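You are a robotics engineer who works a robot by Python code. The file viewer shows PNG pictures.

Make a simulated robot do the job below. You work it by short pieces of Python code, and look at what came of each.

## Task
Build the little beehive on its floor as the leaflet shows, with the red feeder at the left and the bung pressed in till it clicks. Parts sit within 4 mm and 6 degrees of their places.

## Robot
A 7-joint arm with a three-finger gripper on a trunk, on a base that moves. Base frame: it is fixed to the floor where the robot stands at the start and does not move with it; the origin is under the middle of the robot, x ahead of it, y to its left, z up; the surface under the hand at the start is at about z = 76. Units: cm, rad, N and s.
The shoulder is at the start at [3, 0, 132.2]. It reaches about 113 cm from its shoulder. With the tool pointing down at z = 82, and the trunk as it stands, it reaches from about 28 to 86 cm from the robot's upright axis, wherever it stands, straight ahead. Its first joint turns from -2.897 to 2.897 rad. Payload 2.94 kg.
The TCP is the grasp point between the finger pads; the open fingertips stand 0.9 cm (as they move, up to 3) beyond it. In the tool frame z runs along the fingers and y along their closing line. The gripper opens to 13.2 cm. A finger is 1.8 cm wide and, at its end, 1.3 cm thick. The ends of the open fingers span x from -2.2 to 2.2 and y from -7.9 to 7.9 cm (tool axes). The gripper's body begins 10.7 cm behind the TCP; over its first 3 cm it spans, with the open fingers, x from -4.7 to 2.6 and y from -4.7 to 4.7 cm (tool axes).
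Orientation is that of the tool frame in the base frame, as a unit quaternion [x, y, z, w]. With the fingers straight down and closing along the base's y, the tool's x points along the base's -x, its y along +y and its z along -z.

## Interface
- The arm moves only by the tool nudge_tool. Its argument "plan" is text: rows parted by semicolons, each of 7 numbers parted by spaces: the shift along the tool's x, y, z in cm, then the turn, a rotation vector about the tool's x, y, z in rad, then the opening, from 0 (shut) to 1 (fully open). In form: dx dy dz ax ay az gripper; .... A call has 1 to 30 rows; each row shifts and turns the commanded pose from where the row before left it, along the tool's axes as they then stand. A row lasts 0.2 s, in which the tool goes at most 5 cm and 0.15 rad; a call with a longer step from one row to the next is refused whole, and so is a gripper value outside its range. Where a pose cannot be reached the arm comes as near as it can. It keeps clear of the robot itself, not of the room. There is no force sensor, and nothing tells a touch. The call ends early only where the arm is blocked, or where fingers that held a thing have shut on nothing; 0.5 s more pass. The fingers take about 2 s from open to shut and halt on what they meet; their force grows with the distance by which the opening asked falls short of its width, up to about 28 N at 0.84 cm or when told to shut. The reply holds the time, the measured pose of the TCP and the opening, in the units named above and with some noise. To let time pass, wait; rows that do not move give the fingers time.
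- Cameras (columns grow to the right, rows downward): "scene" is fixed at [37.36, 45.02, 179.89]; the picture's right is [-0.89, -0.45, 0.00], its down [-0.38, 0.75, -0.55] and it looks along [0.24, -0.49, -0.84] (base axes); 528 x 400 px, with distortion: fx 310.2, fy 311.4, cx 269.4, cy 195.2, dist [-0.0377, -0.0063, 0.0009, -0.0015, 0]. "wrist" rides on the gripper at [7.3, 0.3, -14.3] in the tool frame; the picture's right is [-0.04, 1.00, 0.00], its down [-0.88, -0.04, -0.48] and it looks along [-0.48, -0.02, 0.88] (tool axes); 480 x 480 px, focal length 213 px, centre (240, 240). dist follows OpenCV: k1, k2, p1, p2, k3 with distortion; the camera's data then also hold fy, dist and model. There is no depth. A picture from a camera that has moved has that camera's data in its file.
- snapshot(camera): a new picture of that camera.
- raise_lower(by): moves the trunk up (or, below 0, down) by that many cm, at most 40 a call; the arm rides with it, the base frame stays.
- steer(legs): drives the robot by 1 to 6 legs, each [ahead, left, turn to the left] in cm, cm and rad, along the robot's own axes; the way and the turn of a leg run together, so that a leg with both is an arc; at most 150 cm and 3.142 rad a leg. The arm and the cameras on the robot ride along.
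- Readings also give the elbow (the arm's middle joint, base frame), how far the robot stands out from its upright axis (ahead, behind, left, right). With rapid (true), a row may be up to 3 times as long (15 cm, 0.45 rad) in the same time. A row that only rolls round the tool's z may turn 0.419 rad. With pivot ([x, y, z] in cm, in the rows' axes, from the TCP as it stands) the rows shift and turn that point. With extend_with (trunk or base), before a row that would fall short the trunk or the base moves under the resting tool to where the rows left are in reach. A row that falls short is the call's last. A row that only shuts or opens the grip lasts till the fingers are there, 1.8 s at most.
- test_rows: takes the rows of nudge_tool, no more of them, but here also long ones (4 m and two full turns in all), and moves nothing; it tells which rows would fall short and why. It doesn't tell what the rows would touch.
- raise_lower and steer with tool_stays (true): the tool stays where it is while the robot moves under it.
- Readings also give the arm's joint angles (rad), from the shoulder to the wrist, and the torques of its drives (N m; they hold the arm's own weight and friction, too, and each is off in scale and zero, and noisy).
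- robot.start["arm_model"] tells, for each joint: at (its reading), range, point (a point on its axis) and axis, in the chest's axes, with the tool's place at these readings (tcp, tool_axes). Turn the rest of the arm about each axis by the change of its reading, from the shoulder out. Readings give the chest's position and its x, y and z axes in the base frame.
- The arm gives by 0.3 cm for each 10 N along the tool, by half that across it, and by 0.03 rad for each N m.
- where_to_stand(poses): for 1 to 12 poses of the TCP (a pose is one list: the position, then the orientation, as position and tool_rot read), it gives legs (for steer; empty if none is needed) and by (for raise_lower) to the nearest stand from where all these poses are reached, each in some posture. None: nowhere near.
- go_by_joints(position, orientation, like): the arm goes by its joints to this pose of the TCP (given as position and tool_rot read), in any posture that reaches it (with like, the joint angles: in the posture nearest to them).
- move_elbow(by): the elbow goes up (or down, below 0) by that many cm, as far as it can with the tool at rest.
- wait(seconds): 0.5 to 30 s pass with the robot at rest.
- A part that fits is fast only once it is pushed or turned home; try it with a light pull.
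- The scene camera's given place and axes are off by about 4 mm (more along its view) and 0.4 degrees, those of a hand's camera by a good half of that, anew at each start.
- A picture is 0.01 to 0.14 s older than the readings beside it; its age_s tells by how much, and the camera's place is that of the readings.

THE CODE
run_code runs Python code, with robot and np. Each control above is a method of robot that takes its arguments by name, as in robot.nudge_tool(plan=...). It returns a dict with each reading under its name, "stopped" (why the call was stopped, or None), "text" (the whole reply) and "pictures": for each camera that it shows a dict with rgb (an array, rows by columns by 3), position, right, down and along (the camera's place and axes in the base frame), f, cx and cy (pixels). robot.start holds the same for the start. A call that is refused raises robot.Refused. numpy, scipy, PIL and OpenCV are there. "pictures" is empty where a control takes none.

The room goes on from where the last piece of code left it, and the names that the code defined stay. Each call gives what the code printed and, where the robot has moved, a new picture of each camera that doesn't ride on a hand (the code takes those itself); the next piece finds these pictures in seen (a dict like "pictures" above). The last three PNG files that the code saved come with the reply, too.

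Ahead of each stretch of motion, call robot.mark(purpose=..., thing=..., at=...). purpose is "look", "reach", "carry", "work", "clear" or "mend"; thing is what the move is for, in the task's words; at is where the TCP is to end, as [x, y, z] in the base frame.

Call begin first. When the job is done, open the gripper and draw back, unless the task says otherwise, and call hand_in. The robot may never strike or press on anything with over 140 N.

Request:
begin()

```text
The code runs in /workdir/runs/start0.
time: 0.0
position: [33.82, -40.7, 110.1]
tool_rot: [0.0, 1.0, 0.0, -0.001]
finger_gap: 13.2
joint angles: [0.927, 0.202, 0.538, 1.765, 0.002, 0.635, -0.929]
joint torques: [-1.62, -23.3, -19.47, -10.41, 0.36, 0.33, -0.02]
elbow: [16.43, -18.06, 167.81]
trunk travel left (down, up): [-38.5, 15.5]
robot x, y, heading: [0.23, -0.07, 0.001]
stands out: [40.2, 27.0, 27.0, 49.6]
chest position: [0.35, -0.33, 132.12]
chest axes: [[1.0, 0.0, -0.0028], [0.0, 1.0, 0.0022], [0.0028, -0.0022, 1.0]]
at 0 s; pictures: scene
```

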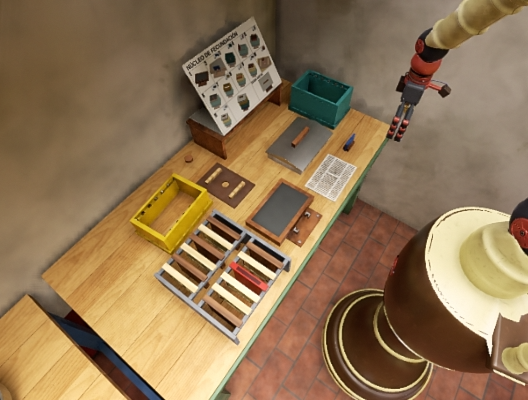

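```python
from PIL import Image
import cv2
print(robot.start.keys())
print(robot.start['arm_model'])
s=robot.snapshot(camera='scene'); w=robot.snapshot(camera='wrist')
print(s['text']); 
S=s['pictures']['scene']; W=w['pictures']['wrist']
print({k:v for k,v in S.items() if k!='rgb'});print({k:v for k,v in W.items() if k!='rgb'})
Image.fromarray(S['rgb']).resize((1584,1200),Image.LANCZOS).save('s0.png')
Image.fromarray(W['rgb']).resize((960,960),Image.LANCZOS).save('w0.png')
Image.fromarray(S['rgb']).crop((170,5,300,145)).resize((1170,1260),Image.LANCZOS).save('l0.png')
```

```text
dict_keys(['stopped', 'text', 'time', 'position', 'tool_rot', 'finger_gap', 'joint angles', 'joint torques', 'elbow', 'trunk travel left (down, up)', 'robot x, y, heading', 'stands out', 'chest position', 'chest axes', 'pictures', 'arm_model'])
{'at': [0.92729, 0.20316, 0.53704, 1.76383, 0.00122, 0.63565, -0.92834], 'range': [[-2.86234, 2.86234], [-1.46608, 2.05949], [-0.45379, 1.65806], [0.03491, 2.56563], [-2.86234, 2.86234], [-2.00713, 2.00713], [-3.00197, 3.00197]], 'point': [[2.68, 0.25, -17.69], [2.63, 0.29, 0.11], [5.27, -3.28, 22.03], [16.12, -17.76, 35.8], [22.86, -26.74, 27.7], [32.96, -40.16, 5.2], [32.99, -40.19, -1.8]], 'axis': [[0.0028, -0.0022, -1.0], [0.8, 0.6, 0.001], [0.8, 0.6, 0.001], [0.8, 0.6, 0.001], [0.3595, -0.478, -0.8014], [0.8006, 0.5993, 0.0017], [0.0046, -0.0034, -1.0]], 'slides': [False, False, False, False, False, False, False], 'tcp': [33.08, -40.25, -21.6], 'tool_axes': [[-1.0, -0.0001, -0.0046], [-0.0001, 1.0, -0.0034], [0.0046, -0.0034, -1.0]]}
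taken
{'position': array([ 37.36,  45.02, 179.89]), 'right': array([-0.8938, -0.4485,  0.    ]), 'down': array([-0.3757,  0.7487, -0.5461]), 'along': array([ 0.2449, -0.4881, -0.8377]), 'f': 310.2, 'cx': 269.4, 'cy': 195.2, 'fy': 311.4, 'dist': array([-0.0377, -0.0063,  0.0009, -0.0015,  0.    ]), 'model': 'radial', 'age_s': 0.029}
{'position': array([ 26.44, -40.44, 124.47]), 'right': array([0.0432, 0.9991, 0.0012]), 'down': array([ 0.8791, -0.0385,  0.4751]), 'along': array([ 0.4747, -0.0195, -0.8799]), 'f': 213.1, 'cx': 240.0, 'cy': 240.0, 'age_s': 0.021}
at 0 s; pictures: s0.png, w0.png, l0.png
```

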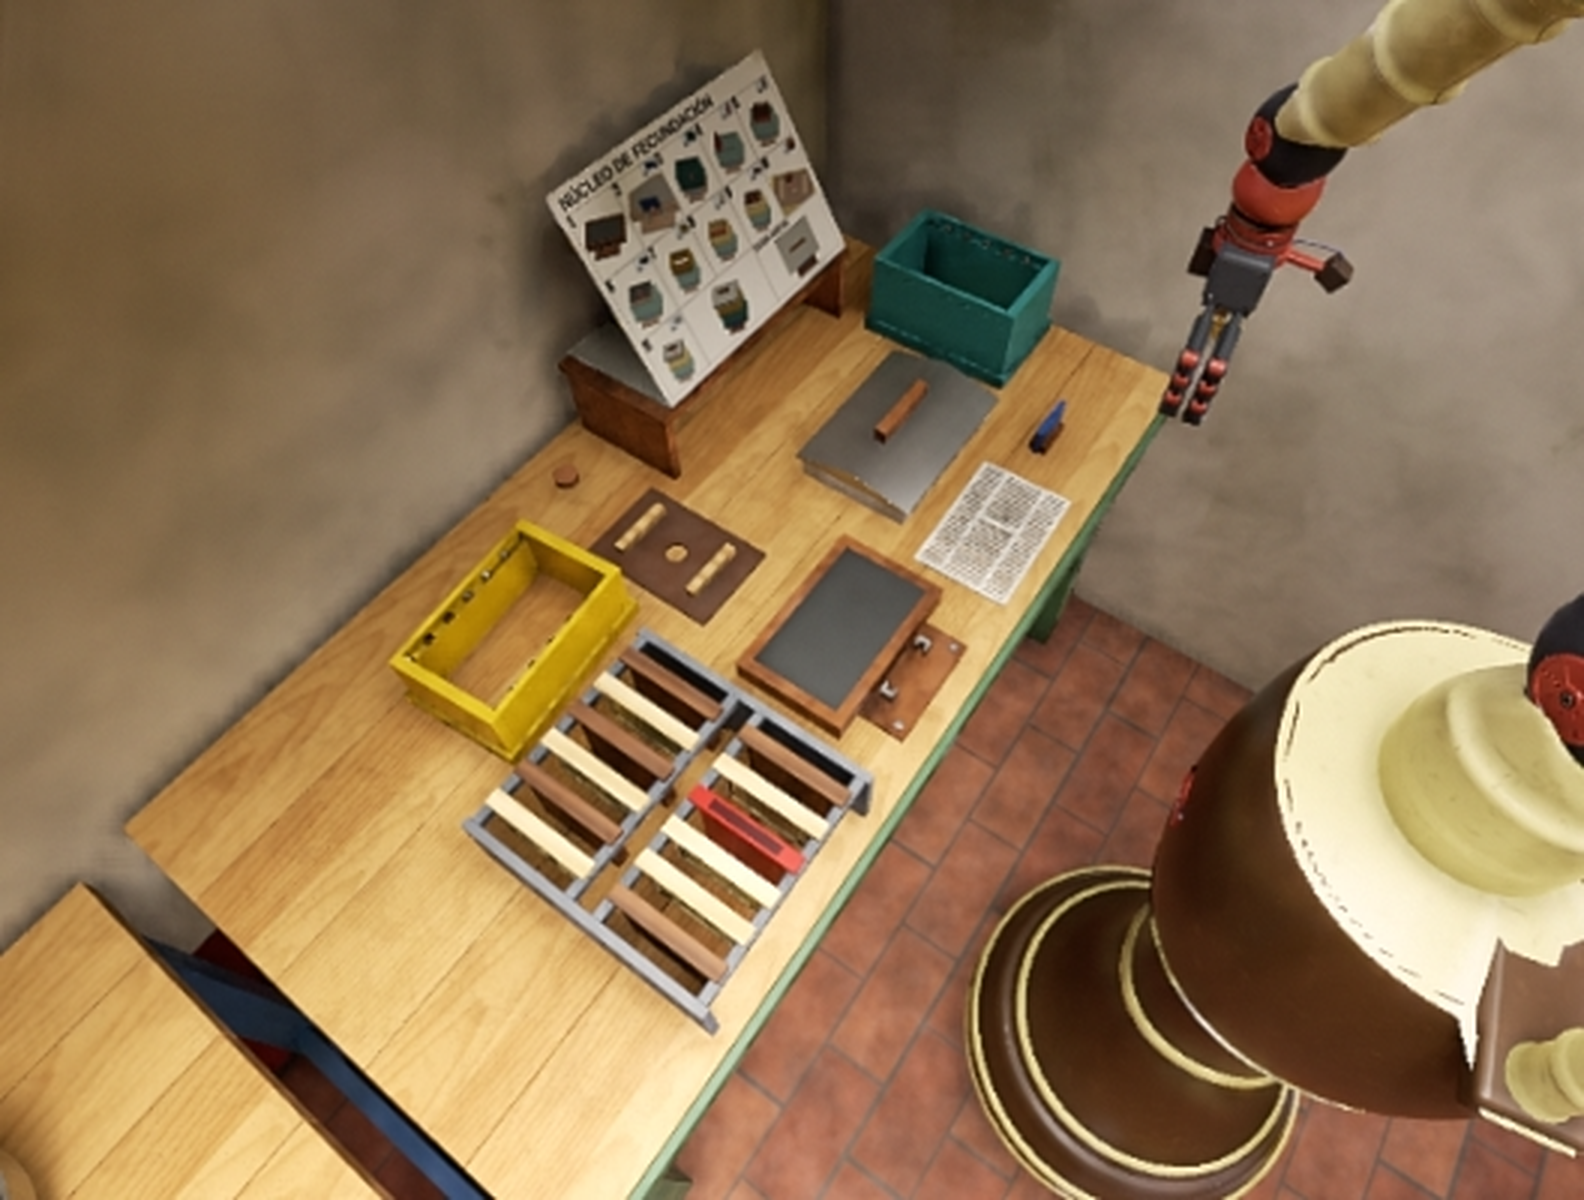

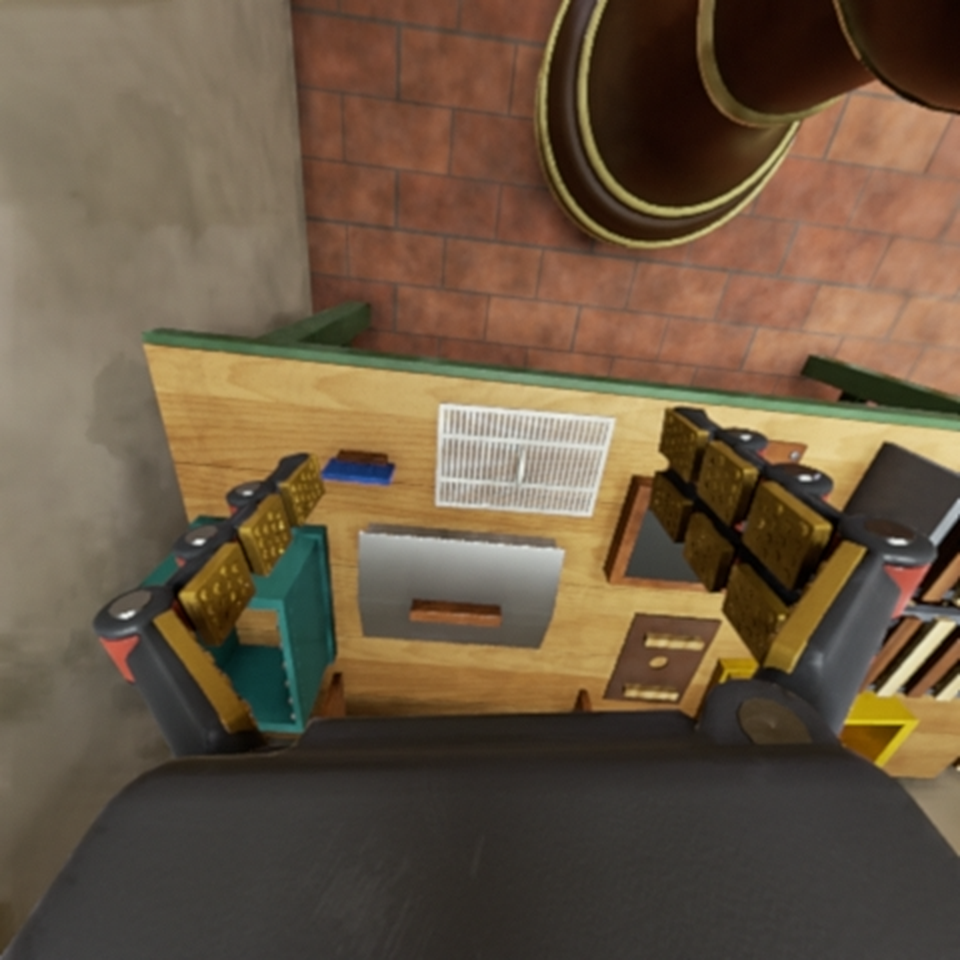

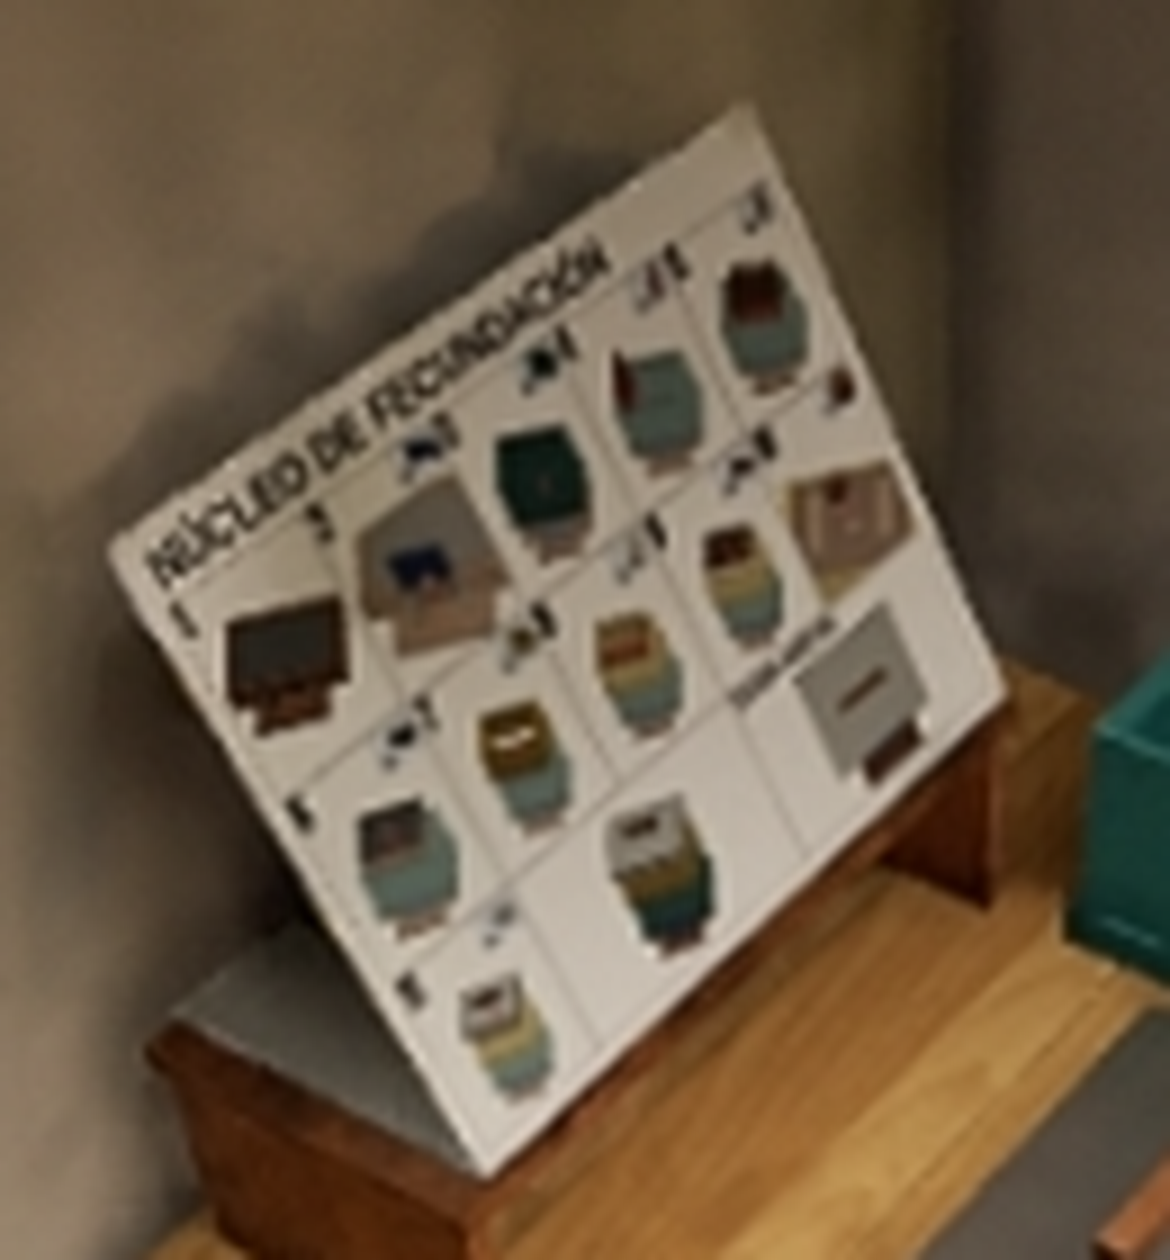

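```python
from scipy.spatial.transform import Rotation as Rot
from PIL import ImageDraw
np.set_printoptions(precision=2,suppress=True,linewidth=160)
def camR(c): return np.array([c['right'],c['down'],c['along']])
def K(c): return np.array([[c['f'],0,c['cx']],[0,c.get('fy',c['f']),c['cy']],[0,0,1.]])
def D(c): return np.array(c.get('dist',np.zeros(5)),float)
def ray(c,uv):
    p=cv2.undistortPoints(np.array([[uv]],float),K(c),D(c))[0,0]
    d=camR(c).T@np.array([p[0],p[1],1]); return d/np.linalg.norm(d)
def bp(c,uv,z):
    d=ray(c,uv); o=np.array(c['position']); return o+d*(z-o[2])/d[2]
def proj(c,P):
    P=np.array(P,float); sh=P.shape[:-1]
    q=(P.reshape(-1,3)-c['position'])@camR(c).T
    x=q[:,0]/q[:,2]; y=q[:,1]/q[:,2]; k1,k2,p1,p2,k3=D(c); r2=x*x+y*y
    g=1+k1*r2+k2*r2**2+k3*r2**3
    xd=x*g+2*p1*x*y+p2*(r2+2*x*x); yd=y*g+p1*(r2+2*y*y)+2*p2*x*y
    k=K(c); o=np.stack([k[0,0]*xd+k[0,2],k[1,1]*yd+k[1,2]],-1)
    o[q[:,2]<0.5]=-1e4
    return o.reshape(*sh,2)
def tri(obs):
    A=np.zeros((3,3)); b=np.zeros(3)
    for c,uv in obs:
        d=ray(c,uv); M=np.eye(3)-np.outer(d,d); A+=M; b+=M@c['position']
    P=np.linalg.solve(A,b); return P,[np.round(proj(c,P)-uv,1) for c,uv in obs]
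def snap(cam,n=4):
    rs=[robot.snapshot(camera=cam)['pictures'][cam] for i in range(n)]
    c=dict(rs[-1]); c['rgb']=np.mean([r['rgb'].astype(float) for r in rs],0).round().astype(np.uint8)
    for k in ['position','right','down','along']: c[k]=np.mean([r[k] for r in rs],0)
    return c
def ortho(c,z,x0,x1,y0,y1,s,fn=None,grid=5):
    # top view, up = +x, left = +y
    ys=np.arange(y1,y0,-1/s); xs=np.arange(x1,x0,-1/s)
    Y,X=np.meshgrid(ys,xs); uv=proj(c,np.stack([X,Y,np.full_like(X,z)],-1)).astype(np.float32)
    im=Image.fromarray(cv2.remap(c['rgb'],uv[...,0],uv[...,1],cv2.INTER_CUBIC))
    d=ImageDraw.Draw(im,'RGBA')
    if grid:
        for x in np.arange(np.ceil(x0/grid)*grid,x1,grid):
            d.line([(0,(x1-x)*s),(im.width,(x1-x)*s)],fill=(0,255,255,70)); d.text((2,(x1-x)*s),'%g'%x,fill=(255,255,255,255))
        for y in np.arange(np.ceil(y0/grid)*grid,y1,grid):
            d.line([((y1-y)*s,0),((y1-y)*s,im.height)],fill=(0,255,255,70)); d.text(((y1-y)*s+2,2),'%g'%y,fill=(255,255,255,255))
    if fn: im.save(fn)
    return im
def crop(c,box,s,fn=None,pts=None,lines=None,grid=10,gamma=1):
    x0,y0,x1,y1=box
    a=c['rgb'] if gamma==1 else (255*(c['rgb']/255.)**gamma).astype(np.uint8)
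    im=Image.fromarray(a).crop(box).resize((int((x1-x0)*s),int((y1-y0)*s)),Image.BICUBIC)
    d=ImageDraw.Draw(im,'RGBA'); T=lambda p:((p[0]-x0+.5)*s,(p[1]-y0+.5)*s)
    if grid:
        for x in range(-(-x0//grid)*grid,x1,grid):
            u=T((x,0))[0]; d.line([(u,0),(u,8)],fill=(0,255,255,255)); d.text((u+2,8),str(x),fill=(0,255,255,255))
            for y in range(-(-y0//grid)*grid,y1,grid):
                v=T((0,y))[1]; d.rectangle([u-1,v-1,u,v],fill=(0,255,255,200))
        for y in range(-(-y0//grid)*grid,y1,grid):
            v=T((0,y))[1]; d.line([(0,v),(8,v)],fill=(0,255,255,255)); d.text((10,v-4),str(y),fill=(0,255,255,255))
    if pts is not None:
        for p in proj(c,pts).reshape(-1,2):
            u,v=T(p); d.ellipse([u-3,v-3,u+3,v+3],outline=(255,0,255,255))
    if lines is not None:
        for L in lines:
            d.line([T(p) for p in proj(c,L)],fill=(255,0,255,200))
    if fn: im.save(fn)
    return im
S0=snap('scene',12); W0=snap('wrist',6)
ortho(S0,76,20,105,-85,60,9,'o.png')
crop(S0,(120,140,330,350),6,'a.png'); crop(S0,(240,60,400,220),7,'b.png')
print(robot.snapshot(camera='wrist').keys())
```

```text
dict_keys(['stopped', 'text', 'taken', 'pictures'])
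at 0 s; pictures: o.png, a.png, b.png
```

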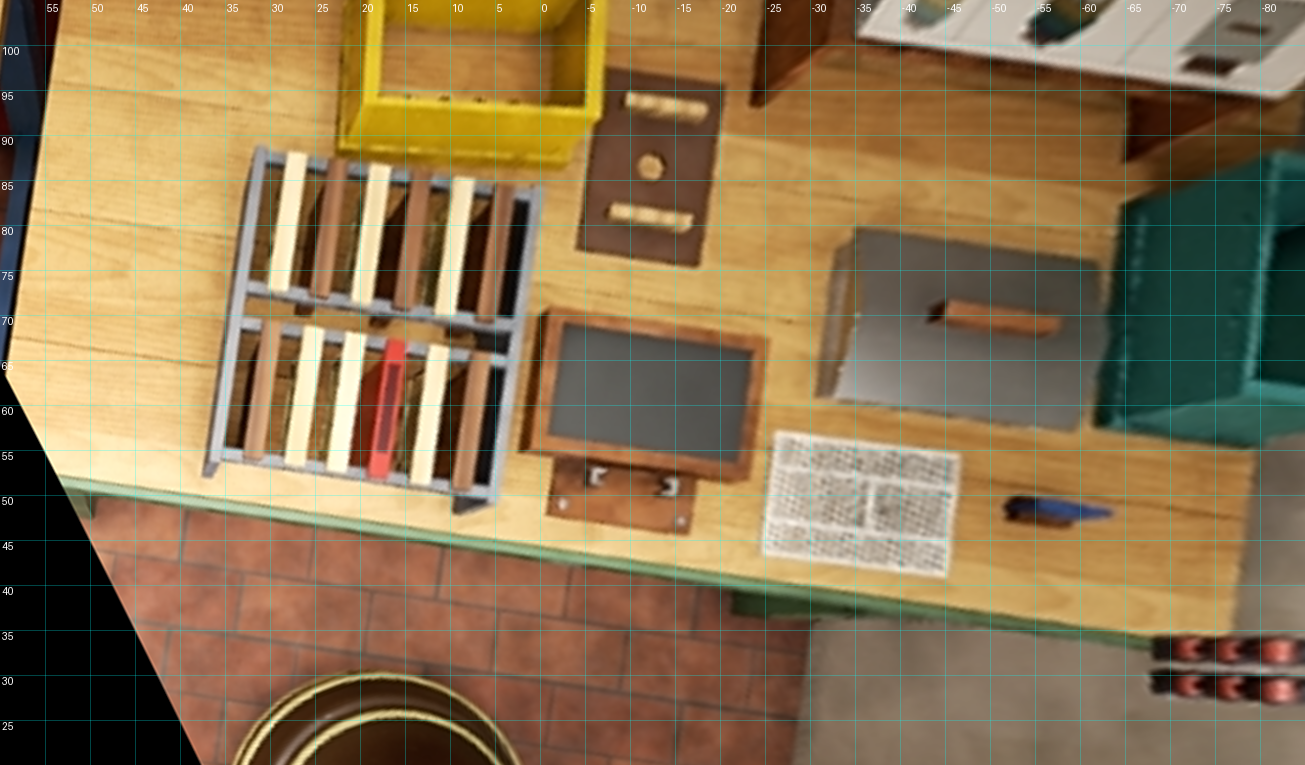

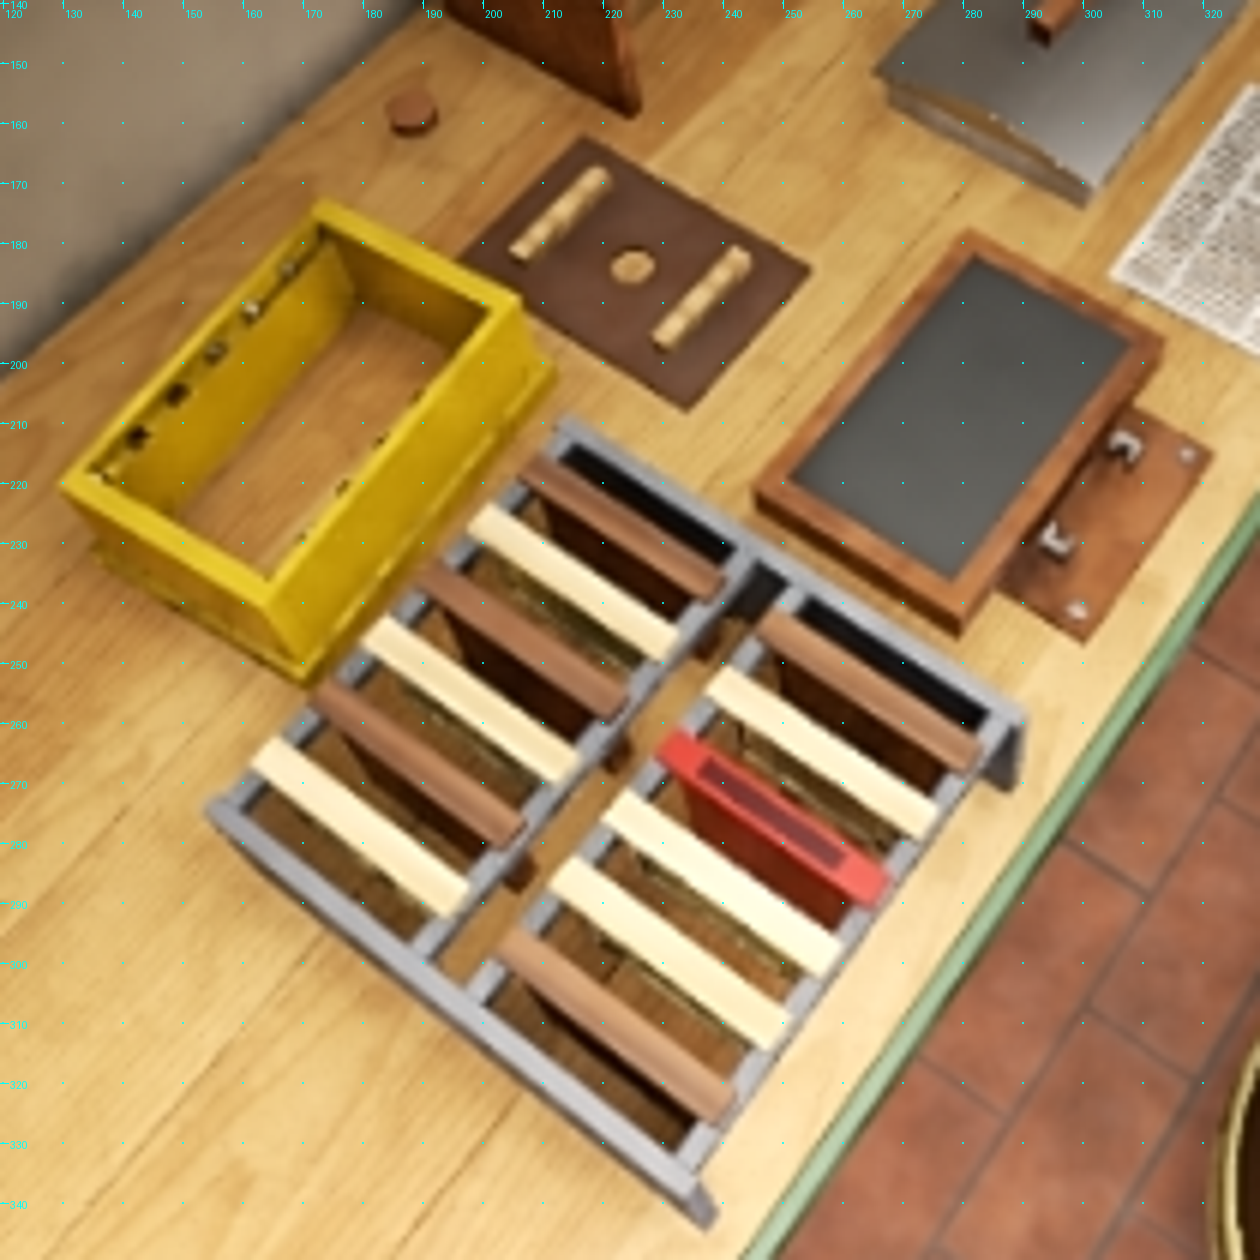

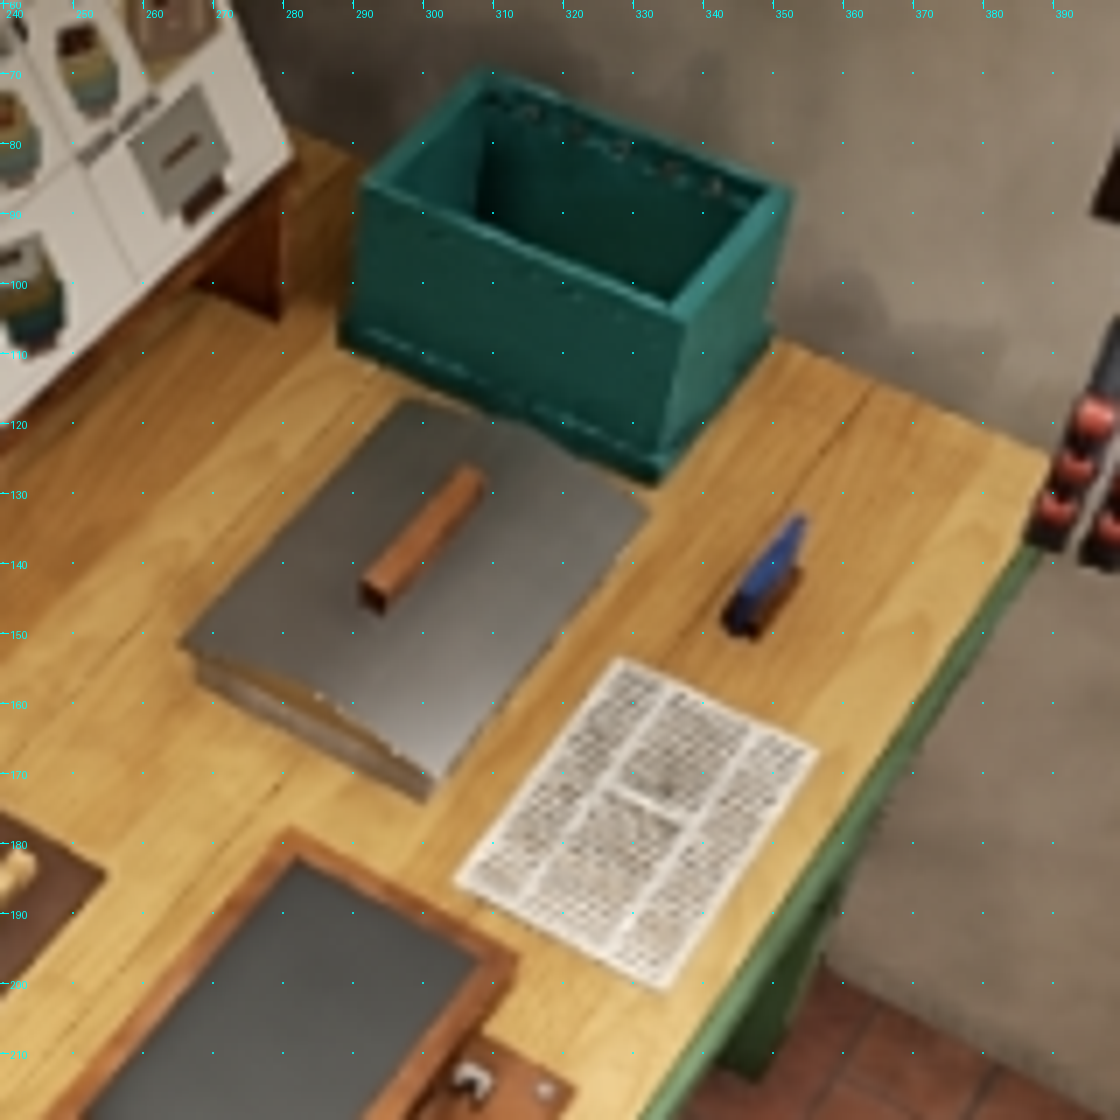

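```python
from scipy.optimize import least_squares
px=np.array([[170+483/9,5+1178/9],[170+1008/9,5+693/9],[170+745/9,5+98/9],[170+105/9,5+545/9]])-0.5
def leaf(p):
    x,y,z,a,t,w,h=p
    ey=np.array([np.sin(a),-np.cos(a),0]); ex=np.array([np.cos(a),np.sin(a),0]); up=ex*np.sin(t)+np.array([0,0,np.cos(t)])
    o=np.array([x,y,z]); return np.array([o,o+w*ey,o+w*ey+h*up,o+h*up])
for z in [86,88,90]:
    r=least_squares(lambda p:(proj(S0,leaf([p[0],p[1],z,*p[2:]]))-px).ravel(),[90,-25,-0.13,0.4,42,30]); print(z,r.x,r.cost); print(leaf([r.x[0],r.x[1],z,*r.x[2:]]))
crop(W0,(140,180,380,360),5,'a.png')
print(tri([(S0,(328,153)),(W0,(217.5,253))]),tri([(S0,(356.7,166.7)),(W0,(220,201.5))]),tri([(S0,(334.3,201.3)),(W0,(307,209))]),tri([(S0,(304.3,185.3)),(W0,(295.5,258))]))
ortho(S0,76,70,125,-85,60,9,'o.png')
```

```text
86 [ 95.07 -27.52  -0.15   0.53  42.97  30.89] 0.0935355679882386
[[ 95.07 -27.52  86.  ]
 [ 88.69 -70.02  86.  ]
 [104.23 -72.35 112.59]
 [110.61 -29.85 112.59]]
88 [ 93.84 -25.97  -0.15   0.53  42.06  30.23] 0.09353556798823832
[[ 93.84 -25.97  88.  ]
 [ 87.59 -67.57  88.  ]
 [102.81 -69.85 114.03]
 [109.05 -28.25 114.03]]
90 [ 92.61 -24.43  -0.15   0.53  41.14  29.57] 0.09353556798825118
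[[ 92.61 -24.43  90.  ]
 [ 86.5  -65.11  90.  ]
 [101.38 -67.35 115.46]
 [107.49 -26.66 115.46]]
(array([ 55.18, -47.21,  76.39]), [array([-0.8, -1.6]), array([ 1.3, -2.8])]) (array([ 41.44, -45.53,  76.06]), [array([-1. , -1.1]), array([ 0.8, -2.6])]) (array([ 44.17, -24.9 ,  75.87]), [array([-1.3, -1.3]), array([ 1. , -2.9])]) (array([ 57.78, -26.58,  76.24]), [array([-1. , -1.6]), array([ 1.1, -2.7])])
at 0 s; pictures: a.png, o.png
```

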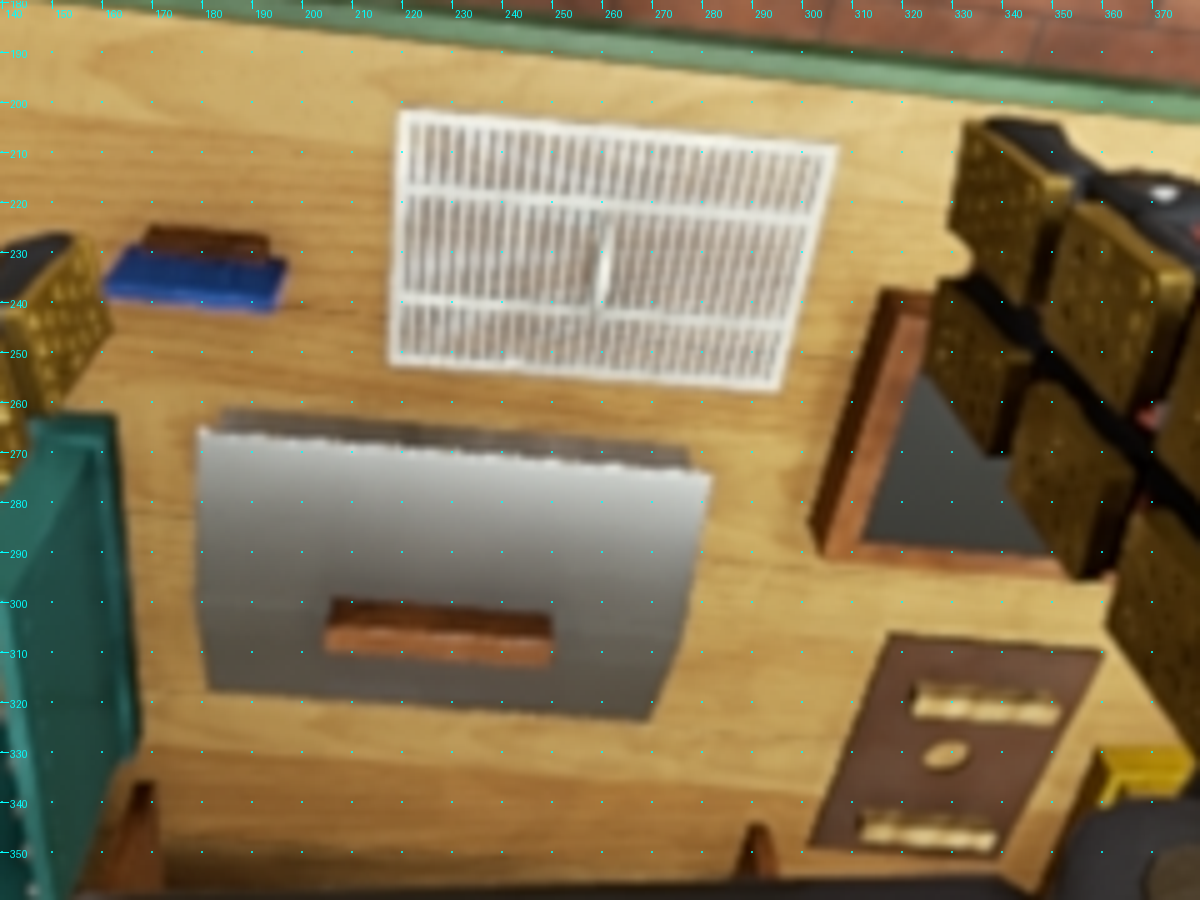

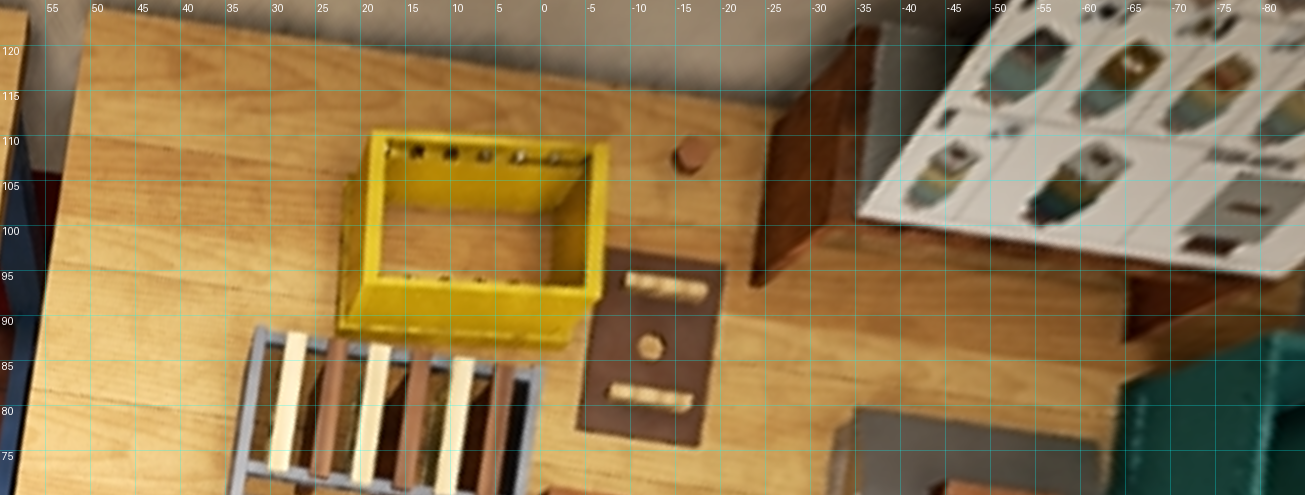

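```python
from scipy.spatial.transform import Slerp
import pickle
CMD={'p':np.array(robot.start['position'],float),'R':Rot.from_quat([0,1,0,0]),'g':1.0}
def Rdown(yaw,pitch=0):
    # yaw about base z; pitch>0 leans the fingers away from the camera side
    return Rot.from_euler('z',yaw)*Rot.from_euler('y',-pitch)*Rot.from_quat([0,1,0,0])
def wp(p,R=None,g=None,r=0,v=4.8): return dict(p=np.array(p,float),R=R,g=g,r=r,v=v)
def path(wps,start=None,acc=1.6):
    st=start or CMD
    P=[st['p']];Rs=[st['R']];G=[st['g']]
    for w in wps:
        P.append(w['p']);Rs.append(w['R'] if w['R'] is not None else Rs[-1]);G.append(w['g'] if w['g'] is not None else G[-1])
    n=len(wps); P=np.array(P); sl=Slerp(np.arange(n+1),Rot.concatenate(Rs))
    L=np.linalg.norm(np.diff(P,axis=0),axis=1)+1e-9
    u=np.linspace(0,n,n*300+1)
    pos=np.stack([np.interp(u,np.arange(n+1),P[:,k]) for k in range(3)],1)
    rr=[0]+[w['r'] for w in wps[:-1]]+[0]
    for i in range(1,n):
        if rr[i]<=0: continue
        a=min(rr[i]/L[i-1],rr[i]/(rr[i]+rr[i-1])); b=min(rr[i]/L[i],rr[i]/(rr[i]+rr[i+1]))
        A=P[i]+(P[i-1]-P[i])*a; B=P[i]+(P[i+1]-P[i])*b
        m=(u>=i-a)&(u<=i+b); t=np.interp(u[m],[i-a,i,i+b],[0,.5,1])[:,None]
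        pos[m]=(1-t)**2*A+2*t*(1-t)*P[i]+t*t*B
    R=sl(u); g=np.interp(u,np.arange(n+1),G)
    ds=np.maximum.reduce([np.linalg.norm(np.diff(pos,axis=0),axis=1),(R[:-1].inv()*R[1:]).magnitude()*4.8/0.145,np.abs(np.diff(g))*4.8/0.12])+1e-9
    vm=np.array([wps[min(int(x-1e-9),n-1)]['v'] for x in u],float); vm[0]=vm[-1]=0.3
    for i in range(1,len(u)): vm[i]=min(vm[i],np.sqrt(vm[i-1]**2+2*acc*ds[i-1]))
    for i in range(len(u)-2,-1,-1): vm[i]=min(vm[i],np.sqrt(vm[i+1]**2+2*acc*ds[i]))
    T=np.r_[0,np.cumsum(ds/((vm[1:]+vm[:-1])/2))]; N=max(1,int(np.ceil(T[-1])))
    uu=np.clip(np.interp(np.linspace(0,T[-1],N+1),T,u),0,n)
    pp=np.stack([np.interp(uu,u,pos[:,k]) for k in range(3)],1); RR=sl(uu); gg=np.interp(uu,u,g)
    rows=[]
    for i in range(N):
        rows.append(np.r_[RR[i].inv().apply(pp[i+1]-pp[i]),(RR[i].inv()*RR[i+1]).as_rotvec(),gg[i+1]])
    return rows,pp,RR,gg
def txt(rows): return '; '.join(' '.join('%.5f'%x for x in r) for r in rows)
LAST={}
def show(r):
    LAST.clear(); LAST.update(r)
    e=(Rot.from_quat(r['tool_rot'])*CMD['R'].inv()).as_rotvec()
    print('t',r['time'],'stop',r['stopped'],'pos',r['position'],'err',np.array(r['position'])-CMD['p'],'rot err(deg)',np.degrees(e),'gap',r['finger_gap'],'\n  q',r['joint angles'],'tq',r['joint torques'],'trunk',r['trunk travel left (down, up)'])
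def test(wps):
    rows,pp,RR,gg=path(wps)
    if len(rows)>30:
        idx=np.unique(np.linspace(0,len(rows),31).round().astype(int))
        rows=[np.r_[RR[i].inv().apply(pp[j]-pp[i]),(RR[i].inv()*RR[j]).as_rotvec(),gg[j]] for i,j in zip(idx[:-1],idx[1:])]
    r=robot.test_rows(plan=txt(rows)); print(len(pp)-1,'rows:',r['text']); return r
def go(wps,**kw):
    rows,pp,RR,gg=path(wps)
    for k in range(0,len(rows),30):
        r=robot.nudge_tool(plan=txt(rows[k:k+30]),**kw); j=min(k+30,len(rows))
        CMD.update(p=pp[j],R=RR[j],g=gg[j]); show(r)
        if r['stopped']: print(r['text']); raise RuntimeError('stopped')
    return r
PICS={'W0':W0}
def look(name,n=8):
    c=snap('wrist',n); c['cmd']=dict(CMD); PICS[name]=c; return c
LF=leaf([93.84,-25.97,88,-0.149,0.534,42.06,30.23]); LC=LF.mean(0)
lup=(LF[3]-LF[0])/30.23; lr=(LF[1]-LF[0])/42.06; ln=np.cross(lr,lup)
Rl=Rdown(-0.149,np.pi/2-0.534); print(Rl.as_matrix().T,ln)
def tcp_for_cam(cp,R): return cp-R.apply([7.3,0.3,-14.3])
p1=tcp_for_cam(LC+ln*34+lup*0.0,Rl); print(p1)
test([wp(p1,Rl)])
```

```text
[[-0.5   0.08 -0.86]
 [ 0.15  0.99  0.  ]
 [ 0.85 -0.13 -0.51]] [-0.85  0.13  0.51]
[ 85.19 -46.24 117.32]
14 rows: every row is in reach
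at 0 s; pictures: scene
```

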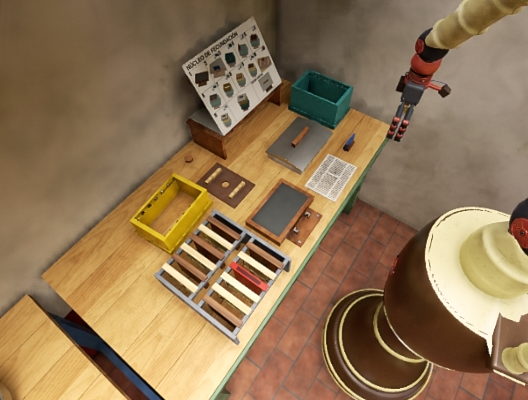

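```python
th=np.linspace(0,2*np.pi,60)
circ=lambda x,y,z,r:np.stack([x+r*np.cos(th),y+r*np.sin(th),z+0*th],1)
crop(S0,(300,180,528,400),5,'a.png',lines=[circ(.2,0,0,27),circ(.2,0,76,17),circ(.2,0,110,18)],gamma=0.6)
crop(W0,(240,0,480,220),5,'b.png',lines=[circ(.2,0,0,27),circ(.2,0,76,17),circ(.2,0,76,22),circ(.2,0,76,27)],gamma=0.6)
q=list(Rdown(-0.14).as_quat())
print(robot.where_to_stand(poses=[[106.5,-15.5,78]+q])['text'])
print(robot.where_to_stand(poses=[[106.5,-15.5,78]+q,[52,-9,81]+q,[48,-55,80]+q,[70,-64,88]+q,[90,10,84]+q,[78,30,88]+q,[61,-10,122]+q,[49,-36,78]+q])['text'])
```

```text
legs: [[30.0, 0.0, 0.0]]
by: -10.0
legs: [[22.5, -15.0, 0.0]]
by: -20.0
at 0 s; pictures: scene, a.png, b.png
```

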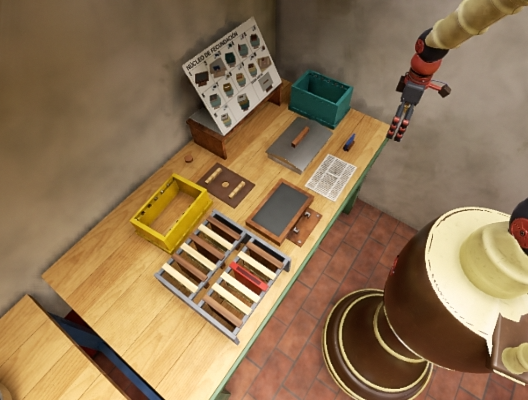

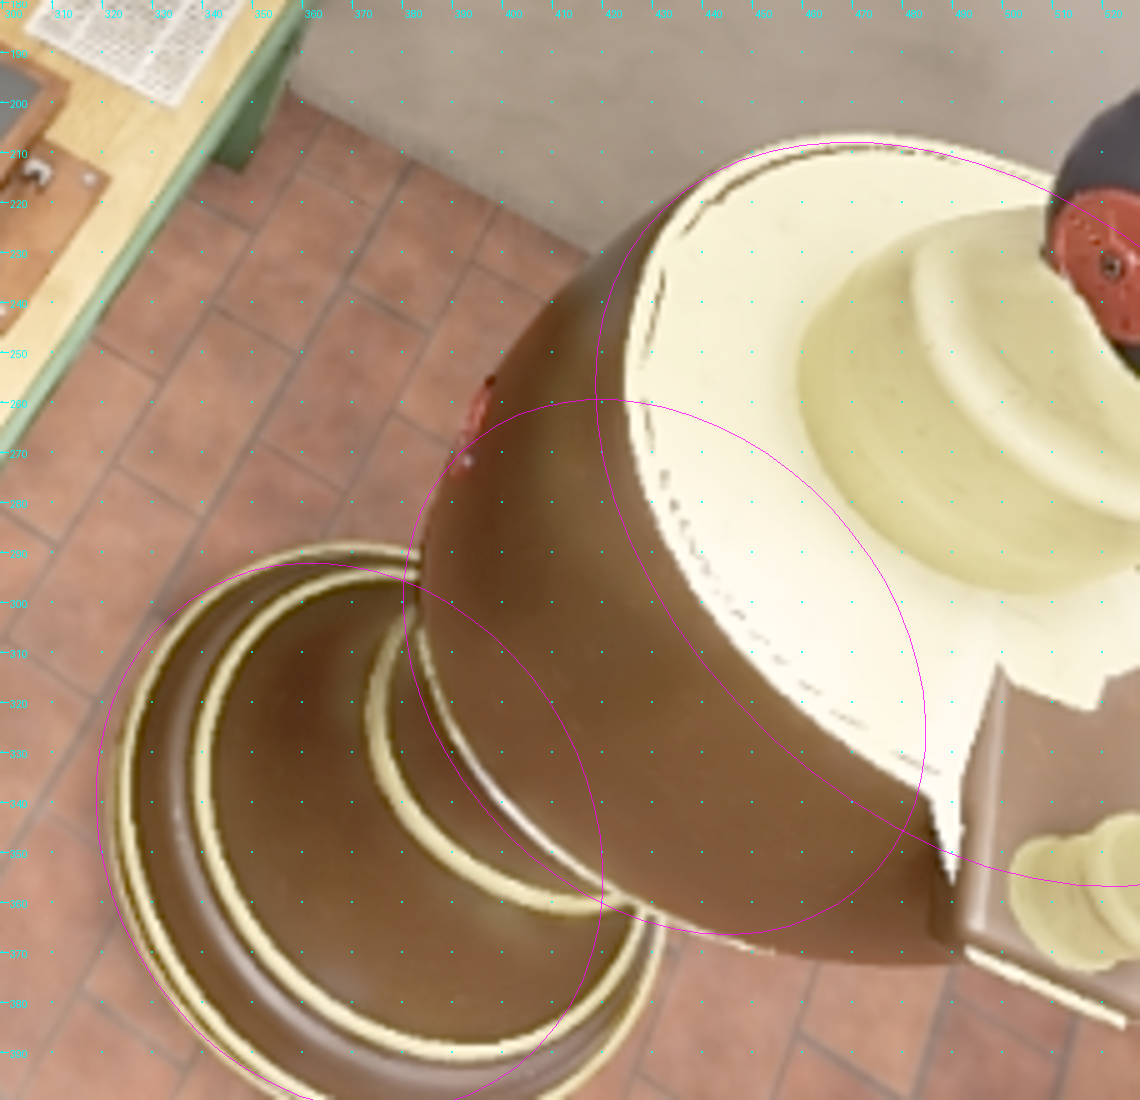

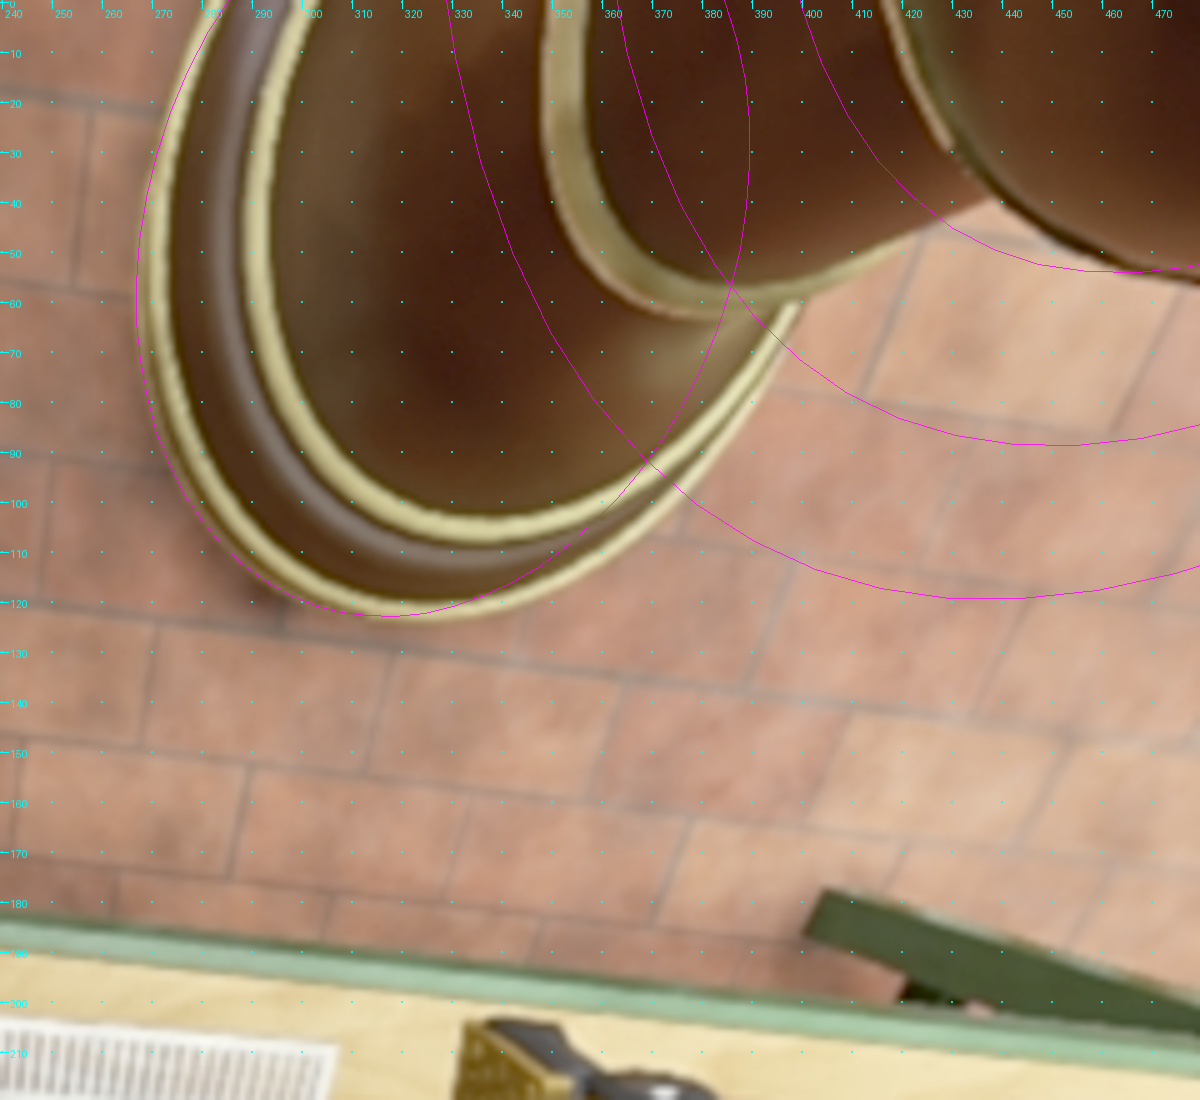

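```python
p1=tcp_for_cam(LC+ln*30+lup*(-1.0),Rl)
robot.mark(purpose='look',thing='leaflet',at=list(p1))
go([wp(p1,Rl)])
c=look('L1',16)
def leafview(c,fn,s=36,box=(0,42.06,0,30.23)):
    a=np.arange(box[0]-1,box[1]+1,1/s); b=np.arange(box[3]+1,box[2]-1,-1/s); A,B=np.meshgrid(a,b)
    uv=proj(c,LF[0]+A[...,None]*lr+B[...,None]*lup).astype(np.float32)
    Image.fromarray(cv2.remap(c['rgb'],uv[...,0],uv[...,1],cv2.INTER_LANCZOS4)).save(fn)
leafview(c,'l.png'); crop(c,(0,0,480,480),2,'w.png',grid=0)
```

```text
t 4.3 stop None pos [87.95, -46.55, 114.53] err [-0.14  0.13  0.11] rot err(deg) [ 0.11 -0.11 -0.24] gap 13.2 
  q [0.607, 0.733, 0.721, 0.681, 1.543, 0.389, -1.782] tq [-1.44, -39.19, -26.57, -15.07, 1.25, 0.89, 0.06] trunk [-38.5, 15.5]
at 4 s; pictures: scene, l.png, w.png
```

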